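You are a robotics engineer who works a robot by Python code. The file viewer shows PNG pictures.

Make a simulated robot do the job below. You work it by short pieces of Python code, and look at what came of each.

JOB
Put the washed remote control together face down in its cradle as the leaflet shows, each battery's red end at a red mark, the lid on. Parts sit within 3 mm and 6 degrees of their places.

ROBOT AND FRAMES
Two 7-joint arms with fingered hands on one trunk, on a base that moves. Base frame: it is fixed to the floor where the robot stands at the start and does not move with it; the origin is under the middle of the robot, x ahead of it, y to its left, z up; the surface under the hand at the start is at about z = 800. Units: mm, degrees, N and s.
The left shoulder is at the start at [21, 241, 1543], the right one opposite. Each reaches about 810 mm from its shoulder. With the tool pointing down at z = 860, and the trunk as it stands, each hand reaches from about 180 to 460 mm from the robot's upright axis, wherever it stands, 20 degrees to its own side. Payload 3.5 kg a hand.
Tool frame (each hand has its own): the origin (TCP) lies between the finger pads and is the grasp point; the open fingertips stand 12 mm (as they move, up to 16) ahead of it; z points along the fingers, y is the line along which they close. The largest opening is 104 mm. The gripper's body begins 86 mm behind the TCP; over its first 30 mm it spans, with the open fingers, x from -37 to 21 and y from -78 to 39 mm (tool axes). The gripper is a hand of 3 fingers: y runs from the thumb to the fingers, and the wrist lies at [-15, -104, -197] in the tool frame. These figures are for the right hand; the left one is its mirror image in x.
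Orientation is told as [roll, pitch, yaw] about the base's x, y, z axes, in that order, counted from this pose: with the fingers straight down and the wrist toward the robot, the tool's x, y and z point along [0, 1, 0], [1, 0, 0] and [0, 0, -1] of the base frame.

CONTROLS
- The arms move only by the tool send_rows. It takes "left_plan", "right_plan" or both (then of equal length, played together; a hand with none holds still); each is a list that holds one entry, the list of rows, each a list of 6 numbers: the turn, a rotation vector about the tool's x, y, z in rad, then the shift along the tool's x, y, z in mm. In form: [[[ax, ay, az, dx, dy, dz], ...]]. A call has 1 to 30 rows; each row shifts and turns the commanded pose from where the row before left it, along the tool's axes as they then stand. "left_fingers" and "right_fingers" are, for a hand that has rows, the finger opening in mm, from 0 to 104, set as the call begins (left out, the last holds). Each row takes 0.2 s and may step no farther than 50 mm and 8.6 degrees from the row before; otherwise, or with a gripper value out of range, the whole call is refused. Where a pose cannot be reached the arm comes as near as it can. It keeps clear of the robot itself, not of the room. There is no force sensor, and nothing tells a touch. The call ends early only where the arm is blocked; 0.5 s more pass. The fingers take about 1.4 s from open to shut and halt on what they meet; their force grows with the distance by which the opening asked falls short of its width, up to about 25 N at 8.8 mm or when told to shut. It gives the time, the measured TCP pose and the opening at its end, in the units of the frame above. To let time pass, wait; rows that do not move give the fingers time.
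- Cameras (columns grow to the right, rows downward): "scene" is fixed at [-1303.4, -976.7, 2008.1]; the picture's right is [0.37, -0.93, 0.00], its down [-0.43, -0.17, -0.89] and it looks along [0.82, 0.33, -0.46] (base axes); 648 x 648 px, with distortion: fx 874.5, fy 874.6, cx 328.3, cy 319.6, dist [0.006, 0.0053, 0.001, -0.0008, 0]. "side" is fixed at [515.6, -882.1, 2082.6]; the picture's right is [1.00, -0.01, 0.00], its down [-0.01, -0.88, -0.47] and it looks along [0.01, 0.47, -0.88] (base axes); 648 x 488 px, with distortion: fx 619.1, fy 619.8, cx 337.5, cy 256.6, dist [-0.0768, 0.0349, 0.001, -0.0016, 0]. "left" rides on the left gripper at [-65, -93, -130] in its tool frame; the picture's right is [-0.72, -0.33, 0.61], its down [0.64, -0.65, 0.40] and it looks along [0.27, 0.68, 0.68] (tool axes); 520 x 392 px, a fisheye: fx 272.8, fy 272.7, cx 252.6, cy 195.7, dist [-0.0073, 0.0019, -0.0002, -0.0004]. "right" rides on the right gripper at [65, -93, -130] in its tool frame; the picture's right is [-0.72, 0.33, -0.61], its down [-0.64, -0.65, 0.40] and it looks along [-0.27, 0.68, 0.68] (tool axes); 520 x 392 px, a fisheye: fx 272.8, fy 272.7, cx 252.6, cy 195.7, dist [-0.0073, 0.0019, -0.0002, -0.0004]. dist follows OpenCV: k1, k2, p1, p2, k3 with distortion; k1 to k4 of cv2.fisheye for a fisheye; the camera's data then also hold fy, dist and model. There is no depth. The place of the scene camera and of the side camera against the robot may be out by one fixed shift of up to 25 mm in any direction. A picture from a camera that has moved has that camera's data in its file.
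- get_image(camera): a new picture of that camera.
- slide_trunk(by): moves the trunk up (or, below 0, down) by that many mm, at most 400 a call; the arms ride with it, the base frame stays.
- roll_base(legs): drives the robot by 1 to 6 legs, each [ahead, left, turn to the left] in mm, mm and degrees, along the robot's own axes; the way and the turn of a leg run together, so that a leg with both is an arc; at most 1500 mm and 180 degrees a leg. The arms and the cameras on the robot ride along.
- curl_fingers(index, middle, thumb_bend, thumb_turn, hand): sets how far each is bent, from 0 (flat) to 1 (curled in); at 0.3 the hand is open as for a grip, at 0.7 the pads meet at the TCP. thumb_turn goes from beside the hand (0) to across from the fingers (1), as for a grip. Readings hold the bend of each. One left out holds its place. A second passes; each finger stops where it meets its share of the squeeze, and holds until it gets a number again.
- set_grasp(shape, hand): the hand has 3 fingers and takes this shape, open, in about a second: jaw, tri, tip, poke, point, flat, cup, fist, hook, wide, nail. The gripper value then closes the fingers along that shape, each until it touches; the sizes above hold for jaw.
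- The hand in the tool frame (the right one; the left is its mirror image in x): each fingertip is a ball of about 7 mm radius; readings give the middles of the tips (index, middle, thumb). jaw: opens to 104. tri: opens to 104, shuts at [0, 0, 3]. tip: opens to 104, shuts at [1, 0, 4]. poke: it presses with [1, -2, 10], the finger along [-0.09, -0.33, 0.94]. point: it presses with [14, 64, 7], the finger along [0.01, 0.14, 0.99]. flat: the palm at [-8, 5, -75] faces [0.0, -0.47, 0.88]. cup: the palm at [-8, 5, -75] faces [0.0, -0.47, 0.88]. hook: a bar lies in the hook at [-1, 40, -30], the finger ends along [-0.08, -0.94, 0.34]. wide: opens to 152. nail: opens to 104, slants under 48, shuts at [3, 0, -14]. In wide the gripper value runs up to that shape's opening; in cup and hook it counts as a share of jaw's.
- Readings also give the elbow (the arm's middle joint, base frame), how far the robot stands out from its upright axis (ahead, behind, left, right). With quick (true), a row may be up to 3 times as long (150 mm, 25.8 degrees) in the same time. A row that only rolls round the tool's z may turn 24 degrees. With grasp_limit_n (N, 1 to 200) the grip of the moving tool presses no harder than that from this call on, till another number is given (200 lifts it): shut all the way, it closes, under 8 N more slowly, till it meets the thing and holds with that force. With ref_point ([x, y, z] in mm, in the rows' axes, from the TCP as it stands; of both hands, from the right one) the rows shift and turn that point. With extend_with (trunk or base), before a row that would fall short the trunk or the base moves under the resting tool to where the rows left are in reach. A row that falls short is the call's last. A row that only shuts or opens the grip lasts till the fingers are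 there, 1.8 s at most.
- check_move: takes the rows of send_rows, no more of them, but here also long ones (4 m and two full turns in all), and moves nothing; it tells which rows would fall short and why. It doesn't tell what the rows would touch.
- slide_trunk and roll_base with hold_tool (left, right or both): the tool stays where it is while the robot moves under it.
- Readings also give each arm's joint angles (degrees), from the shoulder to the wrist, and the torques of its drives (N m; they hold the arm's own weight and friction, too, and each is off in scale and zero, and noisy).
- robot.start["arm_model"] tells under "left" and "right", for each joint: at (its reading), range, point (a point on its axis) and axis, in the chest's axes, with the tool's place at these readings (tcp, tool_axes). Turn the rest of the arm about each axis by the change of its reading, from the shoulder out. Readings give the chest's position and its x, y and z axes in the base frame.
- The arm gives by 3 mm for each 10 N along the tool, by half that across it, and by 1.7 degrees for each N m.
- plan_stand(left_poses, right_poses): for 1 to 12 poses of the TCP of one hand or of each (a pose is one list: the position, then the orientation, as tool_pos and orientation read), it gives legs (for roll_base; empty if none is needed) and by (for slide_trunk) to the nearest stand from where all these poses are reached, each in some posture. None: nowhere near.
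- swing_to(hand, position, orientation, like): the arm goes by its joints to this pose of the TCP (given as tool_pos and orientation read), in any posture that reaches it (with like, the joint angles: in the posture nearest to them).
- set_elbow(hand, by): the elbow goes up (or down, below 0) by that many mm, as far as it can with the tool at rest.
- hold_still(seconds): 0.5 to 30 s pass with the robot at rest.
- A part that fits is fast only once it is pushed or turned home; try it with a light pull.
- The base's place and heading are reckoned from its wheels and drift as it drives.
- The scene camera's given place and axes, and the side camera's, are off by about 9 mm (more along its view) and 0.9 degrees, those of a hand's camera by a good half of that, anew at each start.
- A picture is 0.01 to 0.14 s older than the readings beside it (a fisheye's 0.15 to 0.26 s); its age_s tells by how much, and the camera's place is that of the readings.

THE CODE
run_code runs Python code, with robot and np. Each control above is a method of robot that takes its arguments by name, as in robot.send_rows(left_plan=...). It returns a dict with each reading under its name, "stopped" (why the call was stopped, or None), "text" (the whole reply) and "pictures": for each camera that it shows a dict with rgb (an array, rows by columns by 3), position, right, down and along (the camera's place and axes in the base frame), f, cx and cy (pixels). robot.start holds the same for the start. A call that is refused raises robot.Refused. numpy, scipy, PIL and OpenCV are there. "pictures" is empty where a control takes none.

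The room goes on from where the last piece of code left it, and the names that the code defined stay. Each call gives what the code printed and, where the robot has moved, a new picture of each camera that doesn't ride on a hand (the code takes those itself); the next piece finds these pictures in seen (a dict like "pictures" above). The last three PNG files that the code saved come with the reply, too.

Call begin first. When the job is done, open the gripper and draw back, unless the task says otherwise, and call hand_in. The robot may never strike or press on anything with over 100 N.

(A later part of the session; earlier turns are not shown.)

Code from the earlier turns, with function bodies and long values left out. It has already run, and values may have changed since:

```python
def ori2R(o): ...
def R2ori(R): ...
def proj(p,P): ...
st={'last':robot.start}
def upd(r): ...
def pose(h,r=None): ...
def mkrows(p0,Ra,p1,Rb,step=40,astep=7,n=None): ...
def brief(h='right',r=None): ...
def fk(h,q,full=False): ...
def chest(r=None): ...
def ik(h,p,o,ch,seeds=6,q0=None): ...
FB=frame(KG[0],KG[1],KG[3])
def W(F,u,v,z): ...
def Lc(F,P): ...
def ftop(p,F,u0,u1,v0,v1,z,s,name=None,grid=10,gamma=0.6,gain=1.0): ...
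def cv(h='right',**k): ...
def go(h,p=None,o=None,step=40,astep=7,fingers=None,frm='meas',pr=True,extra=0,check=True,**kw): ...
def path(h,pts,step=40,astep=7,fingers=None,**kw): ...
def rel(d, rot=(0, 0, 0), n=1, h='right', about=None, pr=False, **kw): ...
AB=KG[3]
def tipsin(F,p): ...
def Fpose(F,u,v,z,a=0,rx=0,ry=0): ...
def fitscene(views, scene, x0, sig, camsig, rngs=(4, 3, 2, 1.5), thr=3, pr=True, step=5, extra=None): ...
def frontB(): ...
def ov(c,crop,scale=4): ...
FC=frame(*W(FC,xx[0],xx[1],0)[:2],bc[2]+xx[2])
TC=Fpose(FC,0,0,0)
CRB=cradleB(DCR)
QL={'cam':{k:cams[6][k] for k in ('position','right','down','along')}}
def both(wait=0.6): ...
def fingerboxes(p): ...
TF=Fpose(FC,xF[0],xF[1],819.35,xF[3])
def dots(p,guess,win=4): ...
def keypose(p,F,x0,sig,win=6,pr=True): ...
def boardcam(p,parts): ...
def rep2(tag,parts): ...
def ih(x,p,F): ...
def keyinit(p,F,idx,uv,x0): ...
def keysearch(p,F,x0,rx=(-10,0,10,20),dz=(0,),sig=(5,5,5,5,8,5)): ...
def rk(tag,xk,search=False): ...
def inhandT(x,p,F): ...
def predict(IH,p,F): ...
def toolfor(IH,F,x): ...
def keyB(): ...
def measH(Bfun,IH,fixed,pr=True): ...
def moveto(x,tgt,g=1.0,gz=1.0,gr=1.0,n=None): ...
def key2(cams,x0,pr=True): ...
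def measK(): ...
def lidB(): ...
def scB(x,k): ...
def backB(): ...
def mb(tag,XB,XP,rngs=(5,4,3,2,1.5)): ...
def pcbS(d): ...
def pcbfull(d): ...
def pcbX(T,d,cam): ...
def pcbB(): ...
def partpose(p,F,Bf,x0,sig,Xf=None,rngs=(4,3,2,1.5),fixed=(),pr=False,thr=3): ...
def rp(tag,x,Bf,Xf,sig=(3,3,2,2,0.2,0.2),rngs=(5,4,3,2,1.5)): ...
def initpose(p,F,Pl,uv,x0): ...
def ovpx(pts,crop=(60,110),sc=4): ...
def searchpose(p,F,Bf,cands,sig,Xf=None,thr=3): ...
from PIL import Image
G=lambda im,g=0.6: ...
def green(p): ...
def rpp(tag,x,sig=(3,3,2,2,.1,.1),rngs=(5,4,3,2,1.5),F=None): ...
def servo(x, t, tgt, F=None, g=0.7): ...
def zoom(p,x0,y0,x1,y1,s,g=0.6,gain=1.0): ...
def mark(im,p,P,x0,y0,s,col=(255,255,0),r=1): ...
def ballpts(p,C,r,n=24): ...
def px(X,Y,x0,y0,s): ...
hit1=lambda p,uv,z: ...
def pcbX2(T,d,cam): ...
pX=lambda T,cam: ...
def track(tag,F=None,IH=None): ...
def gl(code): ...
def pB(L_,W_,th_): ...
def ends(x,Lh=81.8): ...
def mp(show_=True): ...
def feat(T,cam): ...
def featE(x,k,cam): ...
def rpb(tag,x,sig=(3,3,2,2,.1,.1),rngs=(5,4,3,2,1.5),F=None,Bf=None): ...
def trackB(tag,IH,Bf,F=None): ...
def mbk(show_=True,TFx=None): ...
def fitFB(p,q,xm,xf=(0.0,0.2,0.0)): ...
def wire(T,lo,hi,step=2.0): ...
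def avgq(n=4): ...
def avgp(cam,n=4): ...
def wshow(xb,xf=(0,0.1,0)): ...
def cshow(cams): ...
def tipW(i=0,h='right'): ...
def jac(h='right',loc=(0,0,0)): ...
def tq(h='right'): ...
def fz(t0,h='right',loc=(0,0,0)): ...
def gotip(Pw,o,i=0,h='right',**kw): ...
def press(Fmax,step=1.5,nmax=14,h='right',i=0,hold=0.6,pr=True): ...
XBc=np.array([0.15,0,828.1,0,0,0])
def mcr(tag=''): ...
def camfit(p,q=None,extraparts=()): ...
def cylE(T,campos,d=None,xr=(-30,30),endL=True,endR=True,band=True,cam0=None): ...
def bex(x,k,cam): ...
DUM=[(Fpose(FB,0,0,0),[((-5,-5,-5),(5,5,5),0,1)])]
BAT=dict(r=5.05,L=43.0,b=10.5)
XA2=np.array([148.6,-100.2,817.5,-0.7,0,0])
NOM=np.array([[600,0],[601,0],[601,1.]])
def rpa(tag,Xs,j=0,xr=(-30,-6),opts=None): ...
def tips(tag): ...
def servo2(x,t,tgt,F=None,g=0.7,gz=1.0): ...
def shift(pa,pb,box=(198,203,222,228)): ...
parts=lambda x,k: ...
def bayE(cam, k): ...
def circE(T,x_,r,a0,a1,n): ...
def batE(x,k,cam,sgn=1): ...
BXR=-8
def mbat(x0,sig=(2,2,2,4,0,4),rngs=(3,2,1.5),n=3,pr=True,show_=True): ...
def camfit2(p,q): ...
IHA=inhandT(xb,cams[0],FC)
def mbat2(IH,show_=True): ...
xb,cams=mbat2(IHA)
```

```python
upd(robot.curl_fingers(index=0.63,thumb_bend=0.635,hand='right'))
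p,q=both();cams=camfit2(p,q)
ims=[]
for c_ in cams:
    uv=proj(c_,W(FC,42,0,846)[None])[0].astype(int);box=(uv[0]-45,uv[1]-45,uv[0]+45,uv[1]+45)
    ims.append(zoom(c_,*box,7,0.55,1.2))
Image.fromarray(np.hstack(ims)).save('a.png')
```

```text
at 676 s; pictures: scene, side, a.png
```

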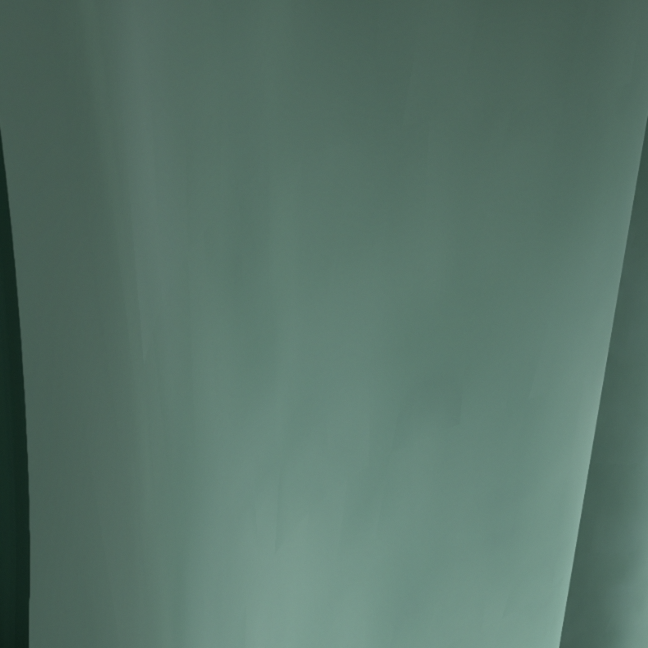

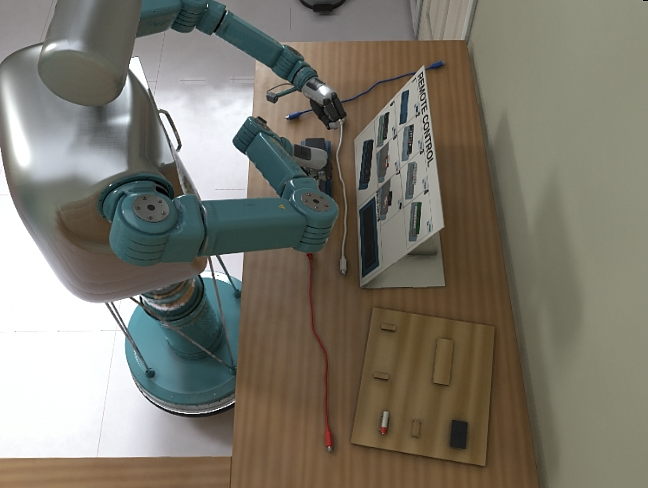

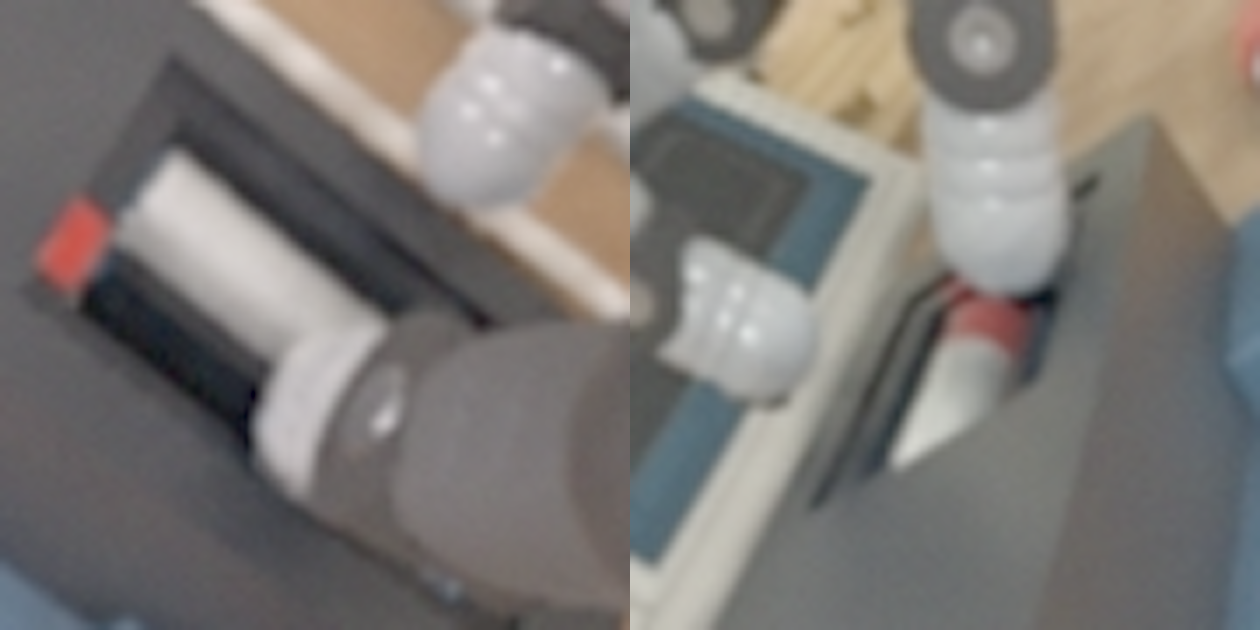

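```python
rel([0,0,16],n=3)
go('right',W(FC,112,15,868),[0,12,0],step=15,astep=5)
p,q=both();cams=camfit2(p,q);print(Lc(FC,cams[0]['position']))
pa=avgp(cams[0],4);qa=avgq(4)
ftop(pa,FC,10,80,-22,25,841,13,'a.png',gamma=0.6,gain=1.4,grid=5)
uv=proj(qa,W(FC,42,0,846)[None])[0].astype(int);Image.fromarray(zoom(qa,uv[0]-40,uv[1]-40,uv[0]+40,uv[1]+40,10,0.55,1.2)).save('b.png')
pa['mask']=NOM
x,cc=fitscene([pa],lambda x,k:DUM,[45.3,6.6,836.4,0,0,0],(1,1,1.5,2,0,2),[(0,0)],rngs=(2,1.5),extra=lambda x,k,cam:cylE(Fpose(FC,*x),cam['position'],cam0=np.zeros(3)))
```

```text
right t 678.1 pos [474.5, -63.5, 869.4] ori [0.2, 12.4, 0.1] w 19.0 stopped None
[  50.98  -53.91 1013.43]
fit [ 45.2    7.49 833.66  -0.71   0.    -1.32] sd [0.1  0.21 0.6  0.55 0.   1.48] n 64 med 0.2
at 679 s; pictures: scene, side, a.png, b.png
```

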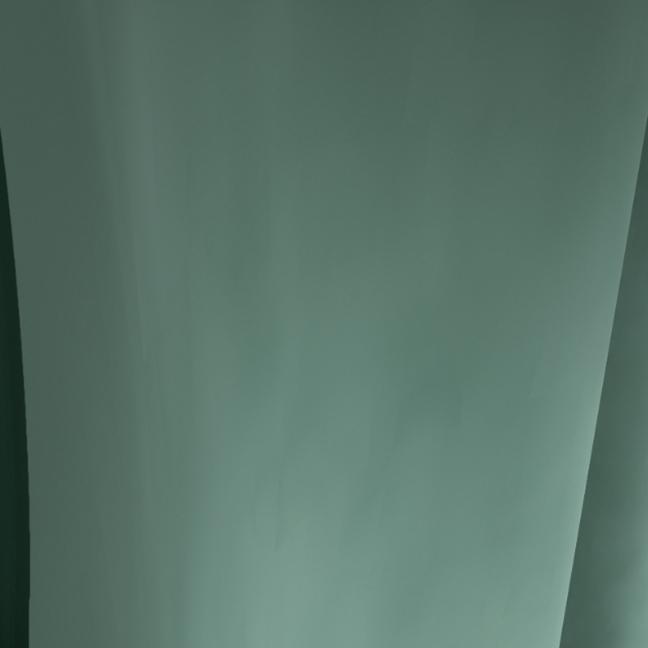

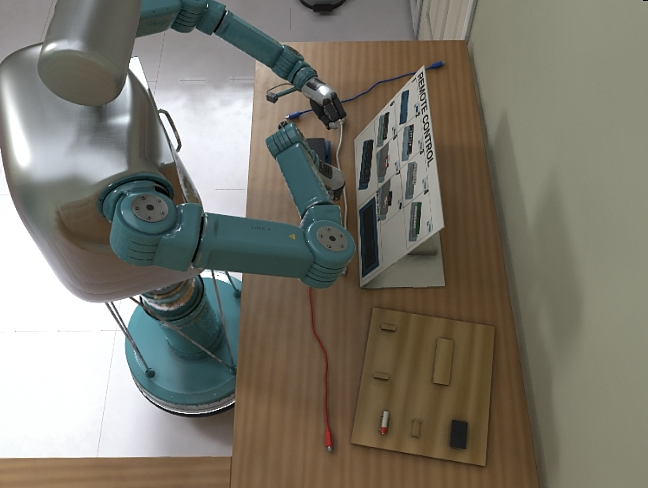

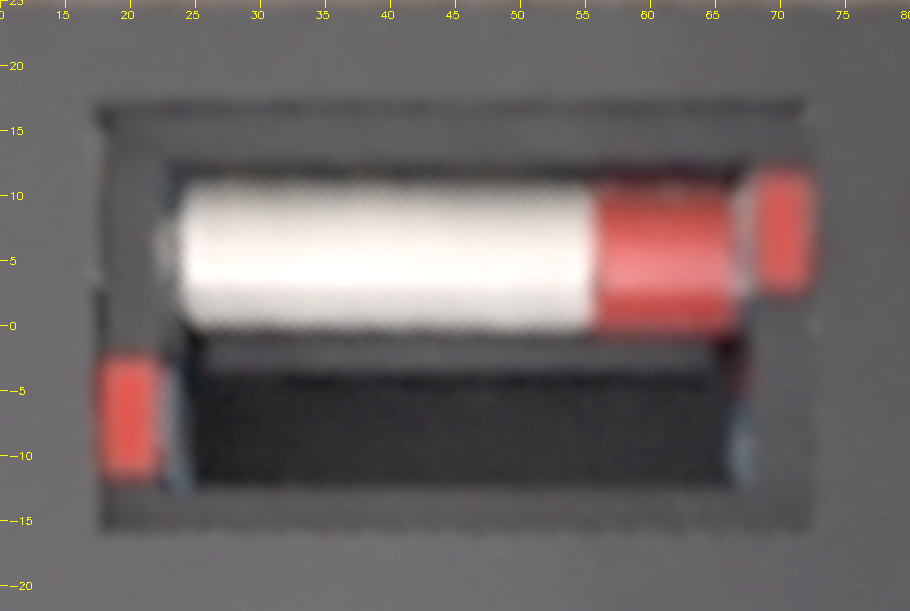

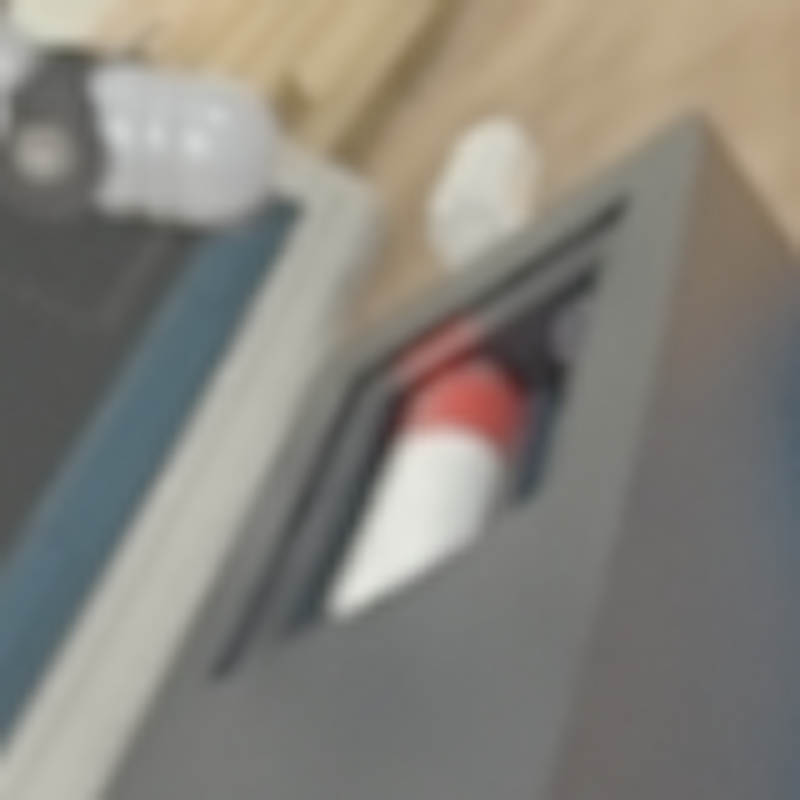

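```python
go('right',W(FC,150,10,880),[0,0,0],step=20,astep=6)
path('right',[([505,-250,885],[0,0,0]),([540,-420,890],[0,0,-3]),(W(FB,148.6,-110,890),[0,0,AB-0.7])])
print(st['last']['right_joint angles'],chest()[0])
rows=[[0,0,-np.radians(15),0,0,0]]*12
print(robot.check_move(right_plan=[rows])['text'])
print(robot.check_move(right_plan=[rows+[[0,0,0,0,0,17]]*4])['text'])
```

```text
right t 679.7 pos [472.8, -102.2, 878.5] ori [0.5, 0.0, 0.1] w 19.0 stopped None
right t 682.7 pos [590.3, -570.8, 896.8] ori [-0.1, -0.1, -11.1] w 19.0 stopped None
[72.4, 104.7, -102.6, 112.4, 35.6, -35.2, 76.0] [ 103.4 -146.5 1243.2]
every row is in reach
right fingertips at the last pose, as now bent (base frame): [[575.0, -573.0, 890.0], [597.0, -562.0, 941.0], [608.0, -580.0, 891.0]]
every row is in reach
right fingertips at the last pose, as now bent (base frame): [[575.0, -574.0, 822.0], [597.0, -563.0, 873.0], [608.0, -580.0, 823.0]]
at 683 s; pictures: scene, side
```

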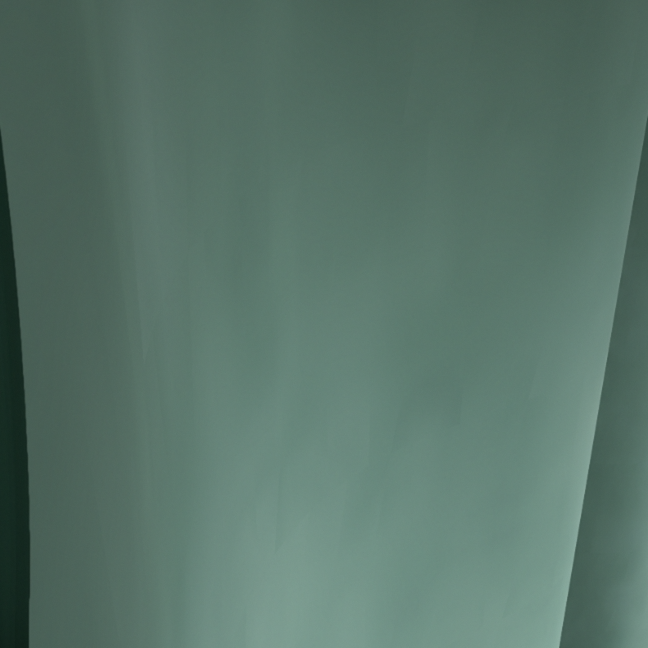

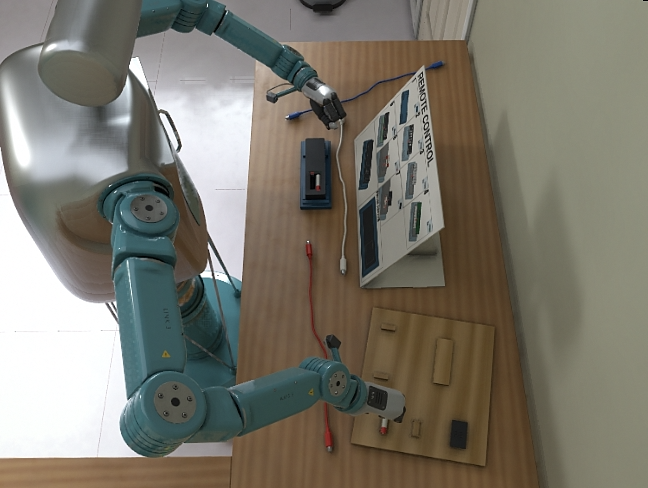

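```python
r=upd(robot.send_rows(right_plan=[[[0,0,-np.radians(7.5),0,0,0]]*24]));brief();print(st['last']['right_joint angles'],st['last']['right_elbow'])
upd(robot.curl_fingers(index=0.615,thumb_bend=0.625,hand='right'))
go('right',W(FB,148.6-6,-100.2,850),[0,0,AB-0.7+180],step=10);print(st['last']['right_joint angles']);tips('')
p=cv(keep=False)
im=zoom(p,130,150,330,330,5,0.7)
mark(im,p,cylE(Fpose(FB,*XA2),p['position'])[0],130,150,5)
Image.fromarray(im).save('a.png')
```

```text
right t 687.9 pos [591.2, -570.2, 894.6] ori [0.2, 0.4, 168.4] w 19.0 stopped None
[85.0, 66.8, -109.2, 50.5, 114.4, -100.9, -167.0] [439.3, -558.7, 1203.2]
right t 690.8 pos [601.4, -563.7, 850.7] ori [0.1, 0.0, 168.8] w 23.5 stopped None
[61.2, 56.5, -69.1, 34.0, 91.4, -106.8, -172.6]
 [0.61, 0.93, 0.61, 0.98] [[6.4, 19.3, 4.6], [-9.8, -4.0, -46.7], [5.3, -19.5, 2.9]] 23.5
at 691 s; pictures: scene, side, a.png
```

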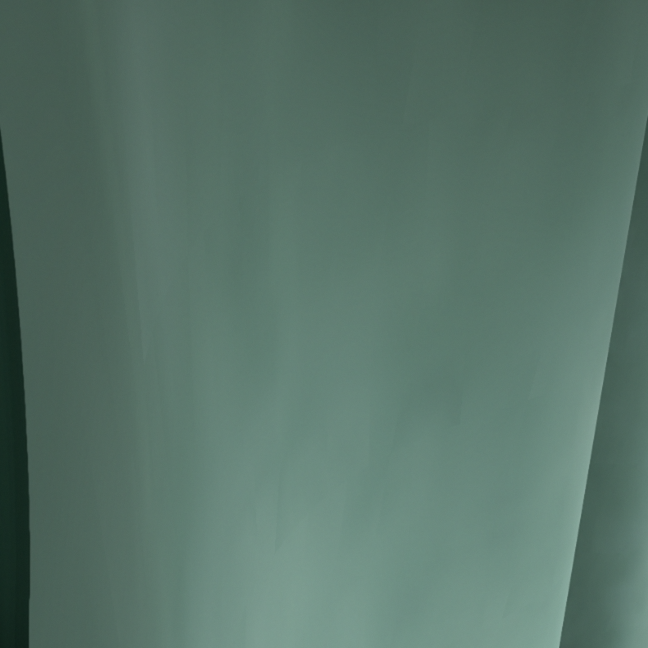

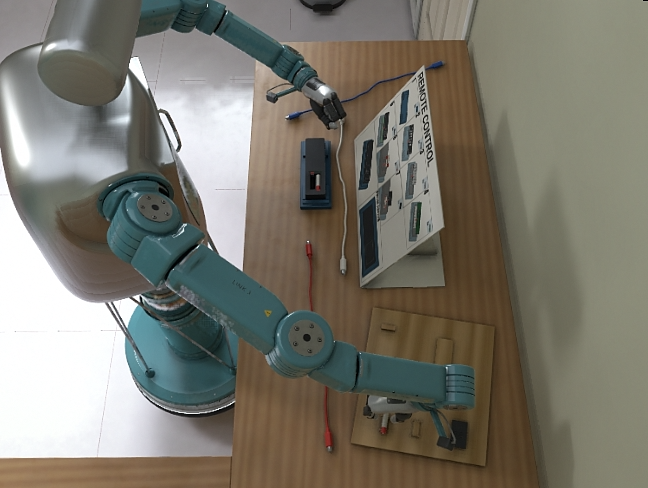

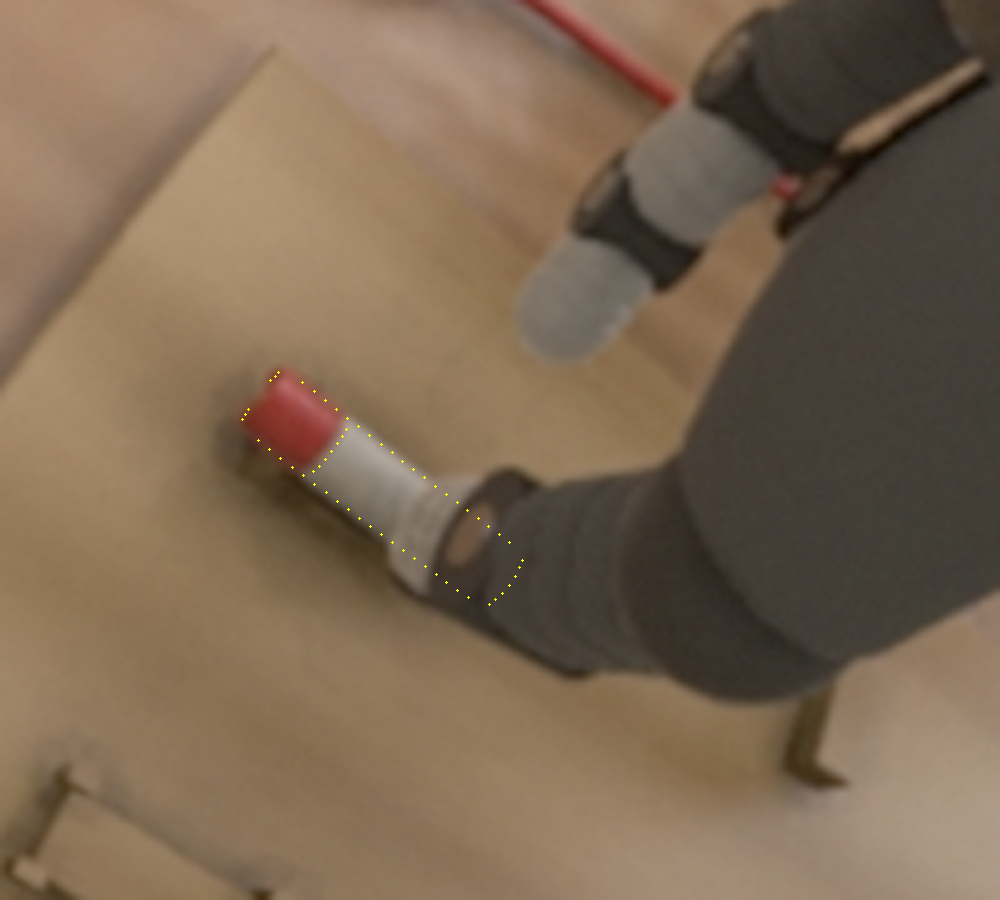

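```python
O2={0:dict(xr=(7,30),endL=False)}
def rp2(tag,xr=(7,30)):
    c,t=rpa(tag,[XA2],opts={0:dict(xr=xr,endL=False)});print('   ',st['last']['right_fingertips'][0],st['last']['right_fingertips'][2],st['last']['right_joint angles']);return c,t
c,t=rp2('above',(2,30))
servo2(XA2,t,(0,0,12),g=0.8)
c,t=rp2('z12')
servo2(XA2,t,(0,0,5),g=0.6)
c,t=rp2('z5')
Image.fromarray(ov(c,(130,160,330,330),5)).save('a.png')
```

```text
above dx [0.51 0.31 0.23] z read 850.8 tool [ 139.5  -103.08  849.99] [  0.08  -0.04 168.74] w 23.5 tq [7.61, 9.04] 
   thumb [-3.73 16.5  29.58] idx [ -2.68 -22.3   27.91] mid [-18.92   1.06  79.17]
    [6.4, 19.3, 4.6] [5.3, -19.5, 2.9] [61.3, 56.5, -69.1, 34.0, 91.4, -106.8, -172.6]
z12 dx [ 0.58  0.21 -0.02] z read 850.7 tool [ 139.51 -103.03  850.14] [  0.08  -0.04 168.75] w 23.5 tq [7.43, 9.04] 
   thumb [-3.73 16.56 29.73] idx [ -2.67 -22.25  28.06] mid [-18.92   1.11  79.32]
    [6.4, 19.3, 4.6] [5.3, -19.5, 2.9] [61.2, 56.5, -69.1, 34.0, 91.4, -106.8, -172.6]
z5 dx [-0.33 -1.04 -0.32] z read 843.5 tool [ 139.84 -103.88  843.42] [  0.53   0.24 168.75] w 23.5 tq [7.67, 9.11] 
   thumb [-3.37 15.72 23.15] idx [ -2.3  -23.07  21.3 ] mid [-18.95   0.03  72.54]
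    [6.4, 19.3, 4.6] [5.3, -19.5, 2.9] [60.6, 56.0, -69.1, 33.5, 91.2, -105.9, -172.6]
at 695 s; pictures: scene, side, a.png
```

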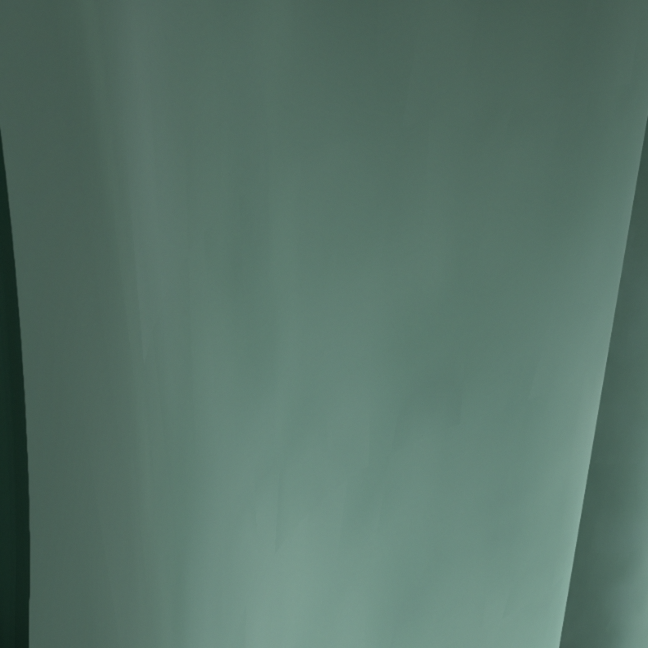

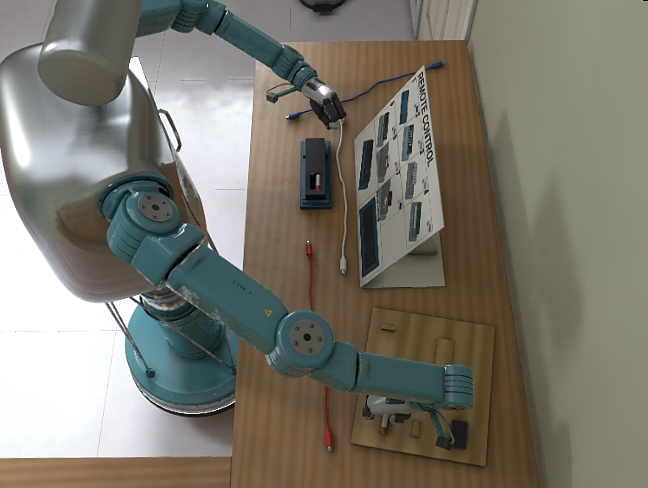

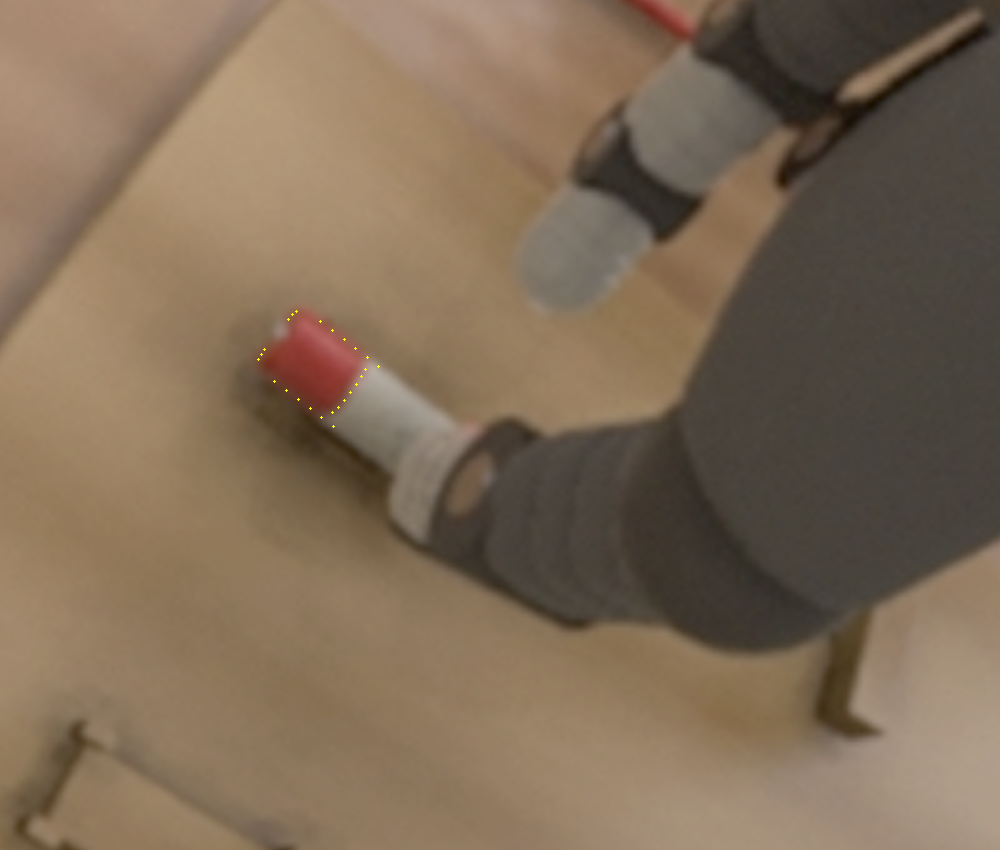

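```python
r=rel([0,0,40],n=5,pr=True);print(r['text'][:400])
r=upd(robot.send_rows(right_plan=[[[0,0,np.radians(7.5),0,0,0]]*24]));brief();print(st['last']['right_joint angles'],r['text'][:300])
```

```text
right t 696.3 pos [599.1, -564.5, 883.9] ori [0.5, 0.3, 168.7] w 23.5 stopped None
time: 696.3
left_tool_pos: [527.6, 119.5, 887.9]
left_orientation: [0.1, -48.1, -48.4]
left_width: 0.2
left_shape: fist
left_bend: [1.0, 1.0, 0.86, 0.85]
left_fingertips: [[-5.2, -5.2, -58.1], [9.5, -7.5, -58.0], [-20.0, 17.6, -20.1]]
left_joint angles: [62.1, 39.2, -94.4, 68.1, 16.2, 42.9, 44.9]
left_joint torques: [11.2, 2.23, 5.16, 1.35, 0.56, 0.58, 0.04]
left_elbow: [165.9, 318.8, 1102.7]
righ
right t 701.6 pos [600.2, -564.0, 884.4] ori [-0.1, -0.5, -11.4] w 23.5 stopped None
[-32.8, 124.1, -33.4, 110.3, 164.3, 27.3, -15.7] time: 701.6
left_tool_pos: [530.0, 120.4, 888.4]
left_orientation: [-0.1, -48.0, -48.3]
left_width: 0.2
left_shape: fist
left_bend: [1.0, 1.0, 0.86, 0.85]
left_fingertips: [[-5.2, -5.2, -58.1], [9.5, -7.5, -58.0], [-20.0, 17.6, -20.1]]
left_joint angles: [62.1, 39.2, -94.4, 68.2, 16.2, 42.9, 44.9]
l
at 702 s; pictures: scene, side
```

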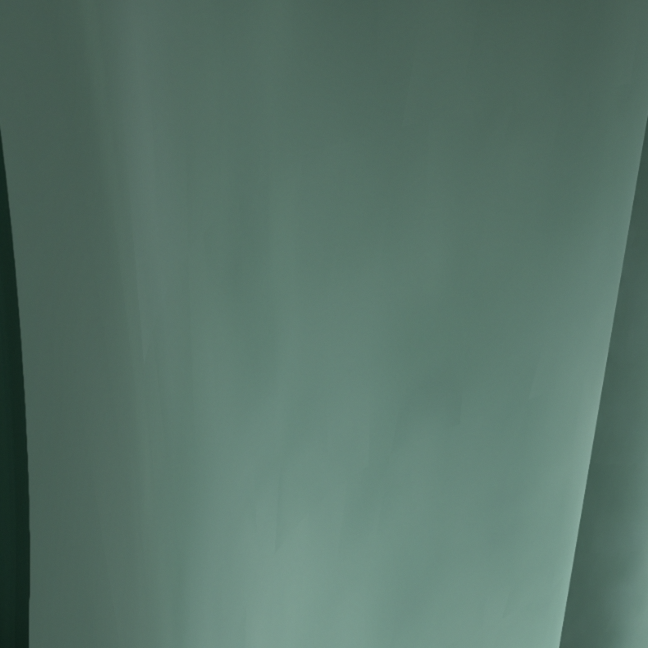

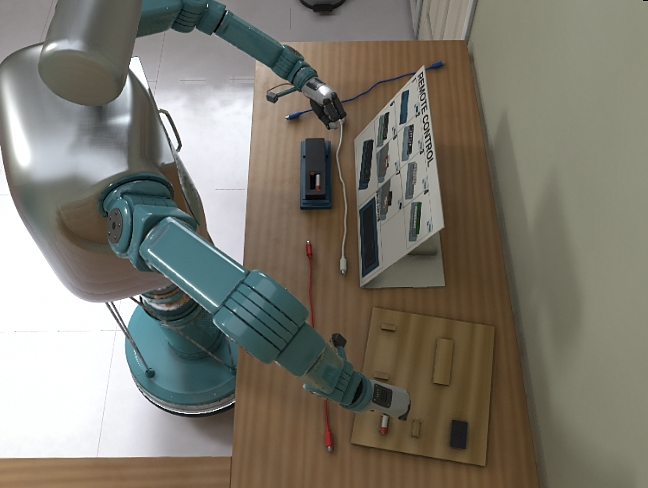

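```python
r=rel([0,0,50],n=3,pr=True)
q0=np.array(st['last']['right_joint angles']);P_,R_=pose('right')
qt=ik('right',P_,R_,chest(),seeds=1,q0=[15,85,-40,112,25,-35,70]);print(q0,qt)
cp,cR=chest()
for s in np.linspace(0,1,6):
    a=fk('right',q0+(qt[0]-q0)*s);print(np.round(cp+cR@a[0]),np.round(R2ori(cR@a[1])))
```

```text
right t 702.5 pos [601.4, -563.2, 933.3] ori [-0.3, -0.6, -11.2] w 23.5 stopped None
[-25.3 133.2 -40.8 115.  158.6  24.   -5.7] (array([ 39., 107., -70., 115.,  39., -33.,  82.]), np.float64(0.0), array([ 293., -647., 1302.]))
[ 600. -563.  935.] [ -0.  -1. -11.]
[ 579. -536.  942.] [10.  5. -7.]
[ 553. -526.  940.] [13. 10. -4.]
[ 541. -530.  930.] [11. 13. -4.]
[ 555. -543.  923.] [ 6. 10. -6.]
[ 602. -555.  932.] [  0.  -1. -11.]
at 703 s; pictures: scene, side
```

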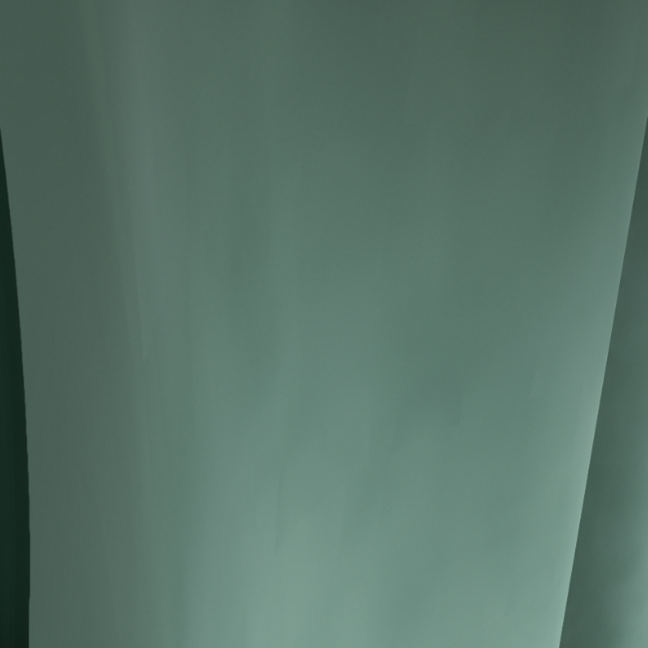

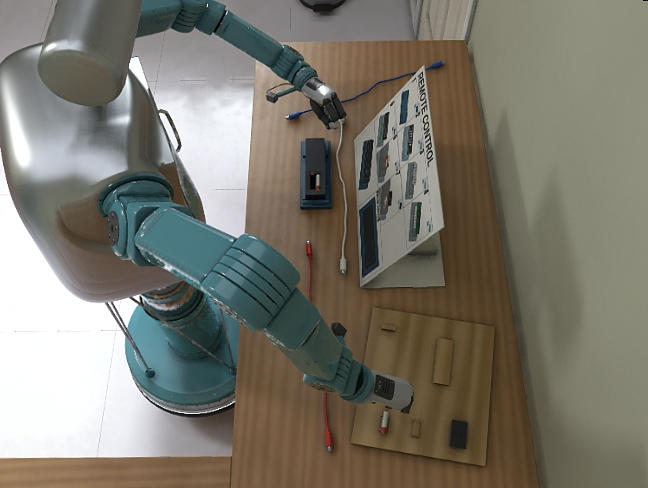

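```python
r=upd(robot.swing_to(hand='right',position=[600,-565,930],orientation=[0,0,AB-0.7],like=[39,100,-70,115,35,-38,82]));brief();print(st['last']['right_joint angles'])
go('right',W(FB,148.6+6,-100.2,852),[0,0,AB-0.7],step=15);print(st['last']['right_joint angles'])
def longrows(pts,h='right'):
    p0,Ra=pose(h);rows=[]
    for p_,o in pts:
        Rb=ori2R(o);p_=np.array(p_,float);rows+=mkrows(p0,Ra,p_,Rb,n=1);p0,Ra=p_,Rb
    return rows
PT=W(FC,45.2-7,-7.2,858)
for turnat in ([500,-380,885],[480,-250,885]):
    pts=[([560,-480,885],[0,0,0]),(turnat,[0,0,0]),(turnat,[0,0,60]),(turnat,[0,0,120]),(turnat,[0,0,180]),([465,-130,885],[0,0,180]),(PT+[0,0,20],[0,0,180]),(PT,[0,-8,180])]
    print(turnat,robot.check_move(right_plan=[longrows(pts)])['text'][:600])
```

```text
right t 705.5 pos [599.8, -565.4, 930.4] ori [0.2, 0.1, -10.9] w 23.5 stopped None
[40.6, 107.5, -71.7, 114.0, 41.6, -32.3, 79.1]
right t 707.1 pos [600.7, -577.3, 851.0] ori [-0.1, 0.0, -11.5] w 23.5 stopped None
[41.1, 97.6, -82.0, 104.5, 23.2, -28.4, 94.0]
[500, -380, 885] every row is in reach
right fingertips at the last pose, as now bent (base frame): [[435.0, 4.0, 856.0], [465.0, 19.0, 903.0], [473.0, 4.0, 852.0]]
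[480, -250, 885] every row is in reach
right fingertips at the last pose, as now bent (base frame): [[435.0, 4.0, 856.0], [465.0, 19.0, 903.0], [473.0, 4.0, 852.0]]
at 707 s; pictures: scene, side
```

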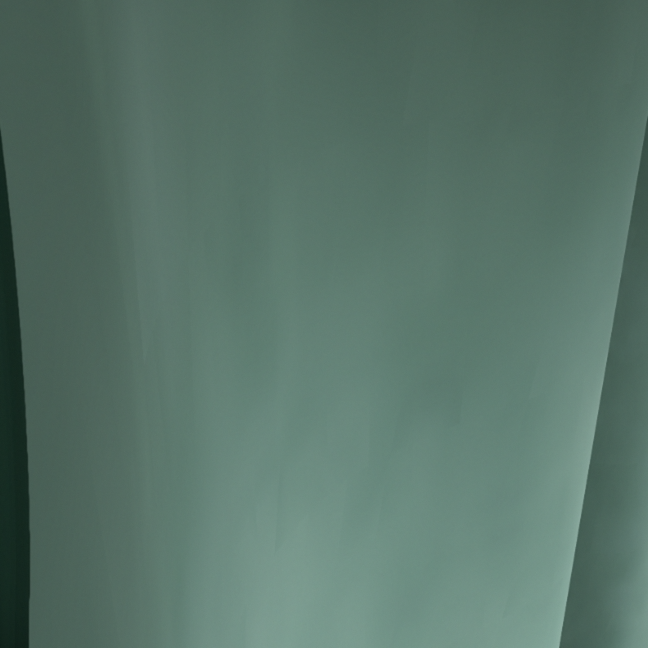

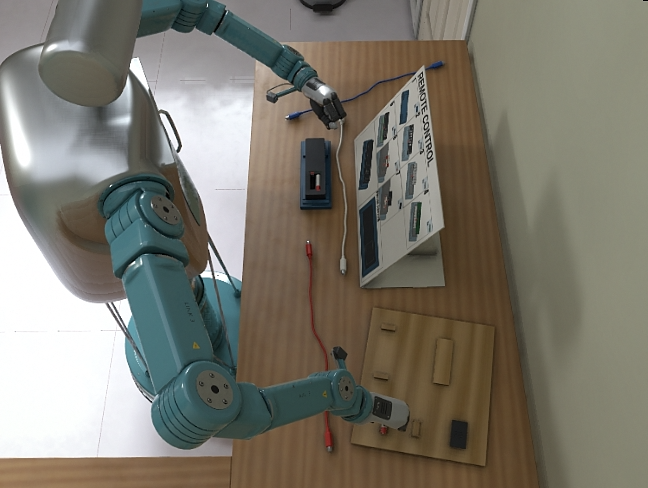

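```python
def rp3(tag,xr=(-30,-8)):
    c,t=rpa(tag,[XA2],xr=xr);print('   ',st['last']['right_fingertips'][0],st['last']['right_fingertips'][2]);return c,t
c,t=rp3('above',(-30,0))
servo2(XA2,t,(0,0,12),g=0.8)
c,t=rp3('z12')
servo2(XA2,t,(0,0,4.5),g=0.6)
c,t=rp3('z4')
servo2(XA2,t,(0,0,2),g=0.5,gz=0.9)
c,t=rp3('z2')
Image.fromarray(ov(c,(130,160,330,330),5)).save('a.png')
```

```text
above dx [-0.7   0.37 -0.41] z read 851.4 tool [ 154.2  -100.3   852.18] [ -0.19  -0.06 -11.43] w 23.5 tq [3.38, 14.74] 
   thumb [  0.22 -19.51  31.75] idx [-0.71 19.3  30.08] mid [15.22 -4.12 81.41]
    [6.4, 19.3, 4.6] [5.3, -19.5, 2.9]
z12 dx [ 0.18  0.19 -0.14] z read 831.4 tool [ 155.01 -100.57  832.68] [ -0.22  -0.07 -11.36] w 23.5 tq [3.5, 14.6] 
   thumb [  1.07 -19.77  12.23] idx [ 0.09 19.03 10.58] mid [16.02 -4.38 61.91]
    [6.4, 19.3, 4.6] [5.3, -19.5, 2.9]
z4 dx [ 0.48  0.02 -0.04] z read 826.4 tool [ 154.58 -100.84  826.31] [ -0.22  -0.04 -11.39] w 23.5 tq [3.3, 14.44] 
   thumb [  0.63 -20.04   5.88] idx [-0.33 18.76  4.21] mid [15.59 -4.63 55.55]
    [6.4, 19.3, 4.6] [5.3, -19.5, 2.9]
z2 dx [-0.13 -1.23 -0.03] z read 823.2 tool [ 153.93 -100.12  823.42] [ -0.26  -0.07 -11.38] w 23.5 tq [3.25, 14.28] 
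   thumb [ -0.02 -19.34   2.97] idx [-0.98 19.47  1.31] mid [14.9  -3.94 52.66]
    [6.4, 19.3, 4.6] [5.3, -19.5, 2.9]
at 712 s; pictures: scene, side, a.png
```

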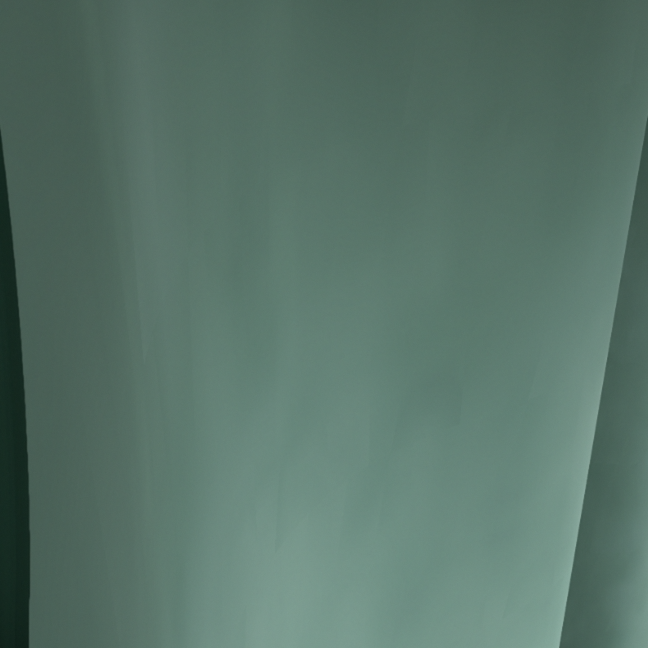

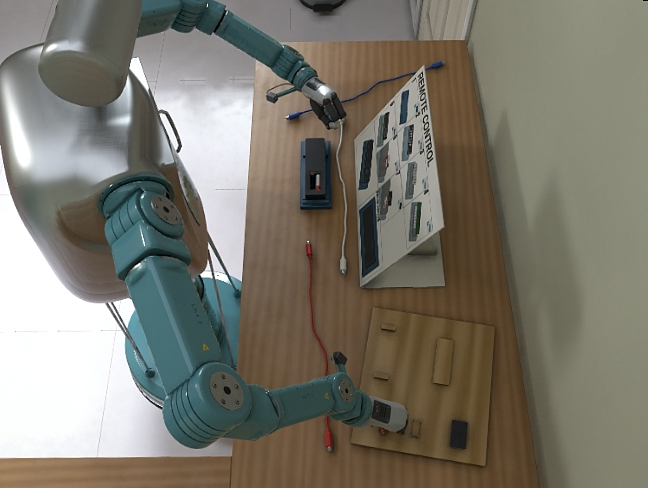

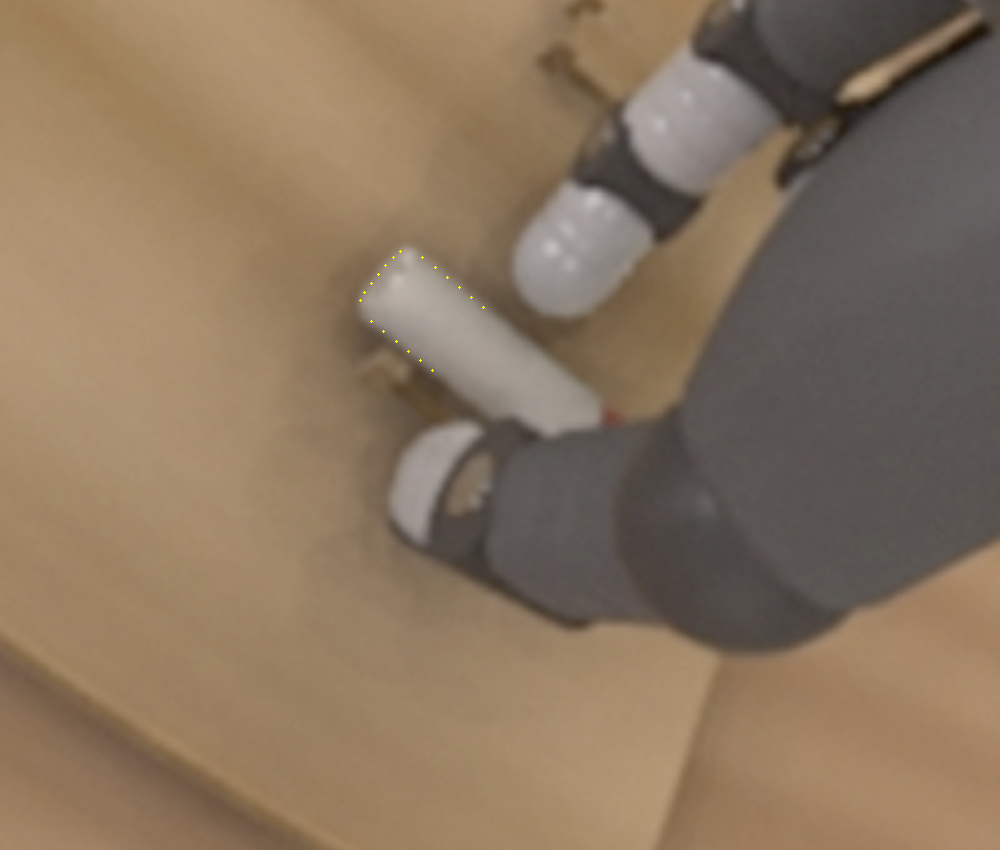

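```python
ref=np.array(st['last']['right_fingertips'])
for i in range(5):
    rel([0,0,-0.7],n=1)
    c,t=rp3('dn')
    if np.abs(np.array(st['last']['right_fingertips'])-ref).max()>0.3: break
Image.fromarray(ov(c,(130,160,330,330),5)).save('a.png')
```

```text
dn dx [ 1.09  0.22 -0.14] z read 822.5 tool [153.96 -99.9  821.96] [ -0.15  -0.09 -11.52] w 23.5 tq [3.16, 14.32] 
   thumb [ -0.05 -19.1    1.52] idx [-0.92 19.71 -0.12] mid [15.01 -3.77 51.18]
    [6.4, 19.3, 4.6] [5.3, -19.5, 2.9]
dn dx [ 1.13  0.21 -0.11] z read 822.5 tool [154.   -99.85 821.98] [ -0.15  -0.09 -11.53] w 23.5 tq [3.17, 14.12] 
   thumb [ -0.01 -19.05   1.54] idx [-0.87 19.76 -0.1 ] mid [15.06 -3.72 51.2 ]
    [6.4, 19.3, 4.6] [5.3, -19.5, 2.9]
dn dx [ 0.35 -0.89 -0.03] z read 820.5 tool [154.12 -99.62 820.62] [ -0.22  -0.12 -11.38] w 23.5 tq [3.12, 14.17] 
   thumb [  0.16 -18.83   0.16] idx [-0.81 19.98 -1.46] mid [15.12 -3.48 49.85]
    [6.4, 19.3, 4.6] [5.3, -19.5, 2.9]
dn dx [ 0.48 -1.04 -0.15] z read 821.1 tool [154.03 -99.54 820.84] [ -0.19  -0.13 -11.38] w 22.1 tq [2.57, 13.66] 
   thumb [ -0.53 -18.25  -1.33] idx [-0.41 18.45 -0.04] mid [15.05 -3.42 50.06]
    [5.9, 17.7, 3.4] [5.9, -19.0, 4.6]
at 716 s; pictures: scene, side, a.png
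```

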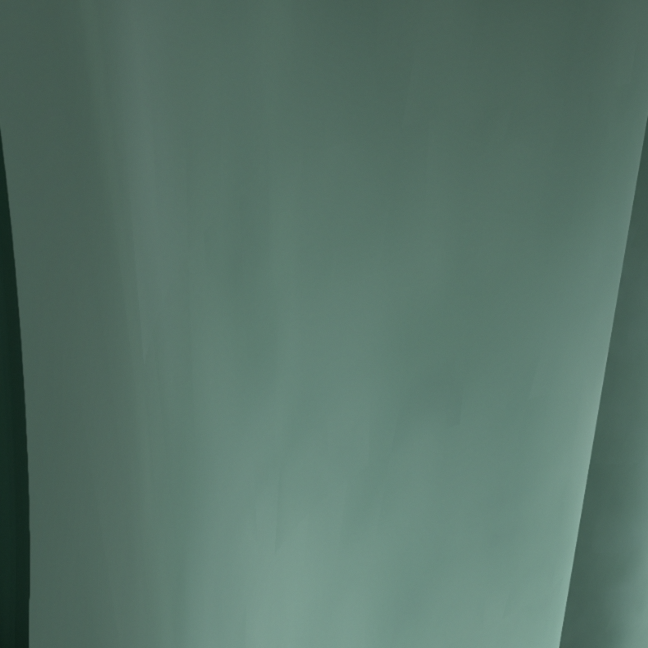

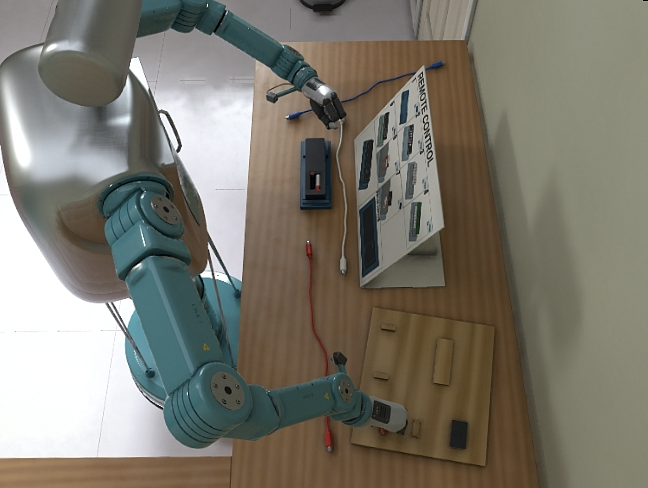

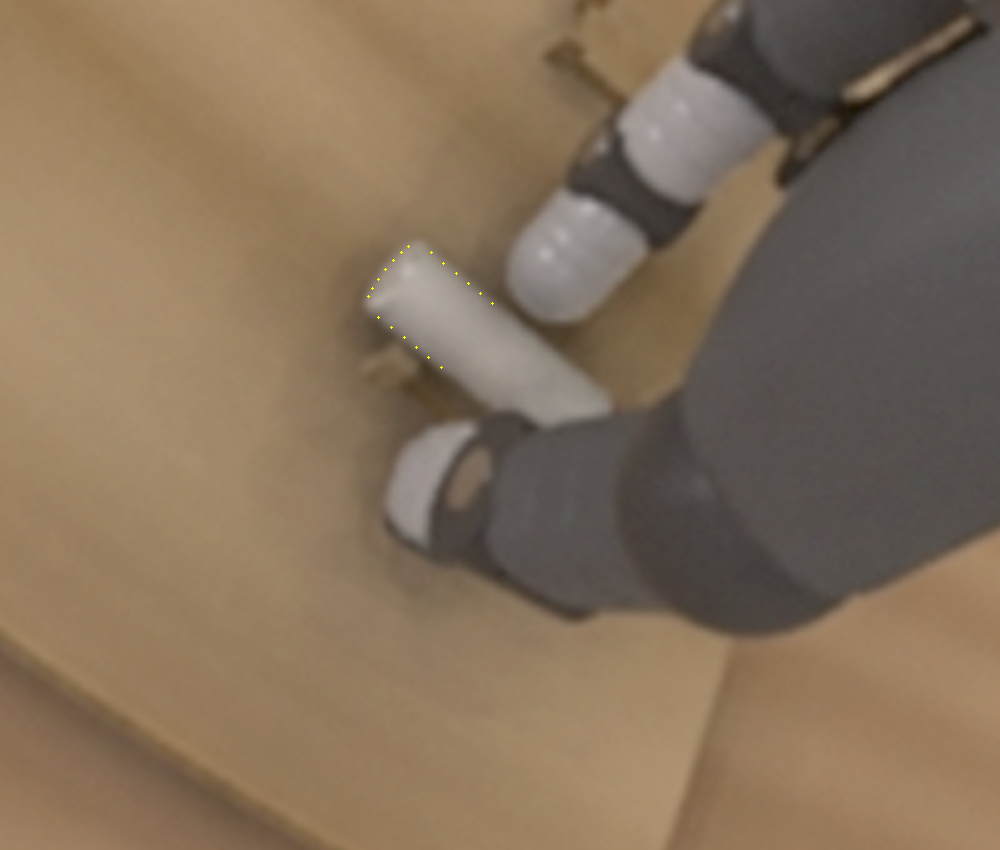

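```python
rel([0,0,1.6],n=1)
upd(robot.curl_fingers(index=0.60,thumb_bend=0.61,hand='right'))
upd(robot.curl_fingers(index=0.63,thumb_bend=0.638,hand='right'))
c,t=rp3('ready')
im0=ov(c,(170,170,280,280),4)
upd(robot.curl_fingers(index=0.657,thumb_bend=0.665,hand='right'))
c,t=rp3('touch',(-30,-10))
im1=ov(c,(170,170,280,280),4)
upd(robot.curl_fingers(index=0.67,thumb_bend=0.677,hand='right'))
c,t=rp3('sq',(-30,-10))
Image.fromarray(np.hstack([im0,im1,ov(c,(170,170,280,280),4)])).save('a.png')
```

```text
ready dx [ 0.02  0.05 -0.22] z read 822.6 tool [154.92 -99.64 822.19] [ -0.26  -0.05 -11.51] w 19.2 tq [3.01, 14.26] 
   thumb [ -0.08 -16.93   1.25] idx [ 0.72 16.17  0.18] mid [15.87 -3.46 51.43]
    [5.7, 15.5, 4.5] [6.3, -17.6, 3.4]
touch dx [ 0.02  0.06 -0.23] z read 822.5 tool [154.92 -99.67 822.19] [ -0.26  -0.04 -11.51] w 12.5 tq [3.2, 14.04] 
   thumb [  0.05 -12.25   1.95] idx [ 0.41 15.05  1.17] mid [15.88 -3.48 51.43]
    [6.0, 14.4, 3.5] [6.2, -12.9, 2.7]
sq dx [ 0.12 -0.15 -0.35] z read 822.6 tool [154.8  -99.47 822.42] [ -0.26  -0.05 -11.52] w 8.9 tq [3.02, 14.1] 
   thumb [ -0.18 -12.05   2.58] idx [-0.13 10.85  0.4 ] mid [15.76 -3.29 51.66]
    [6.4, 10.0, 4.5] [6.3, -12.9, 2.3]
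at 723 s; pictures: scene, side, a.png
```

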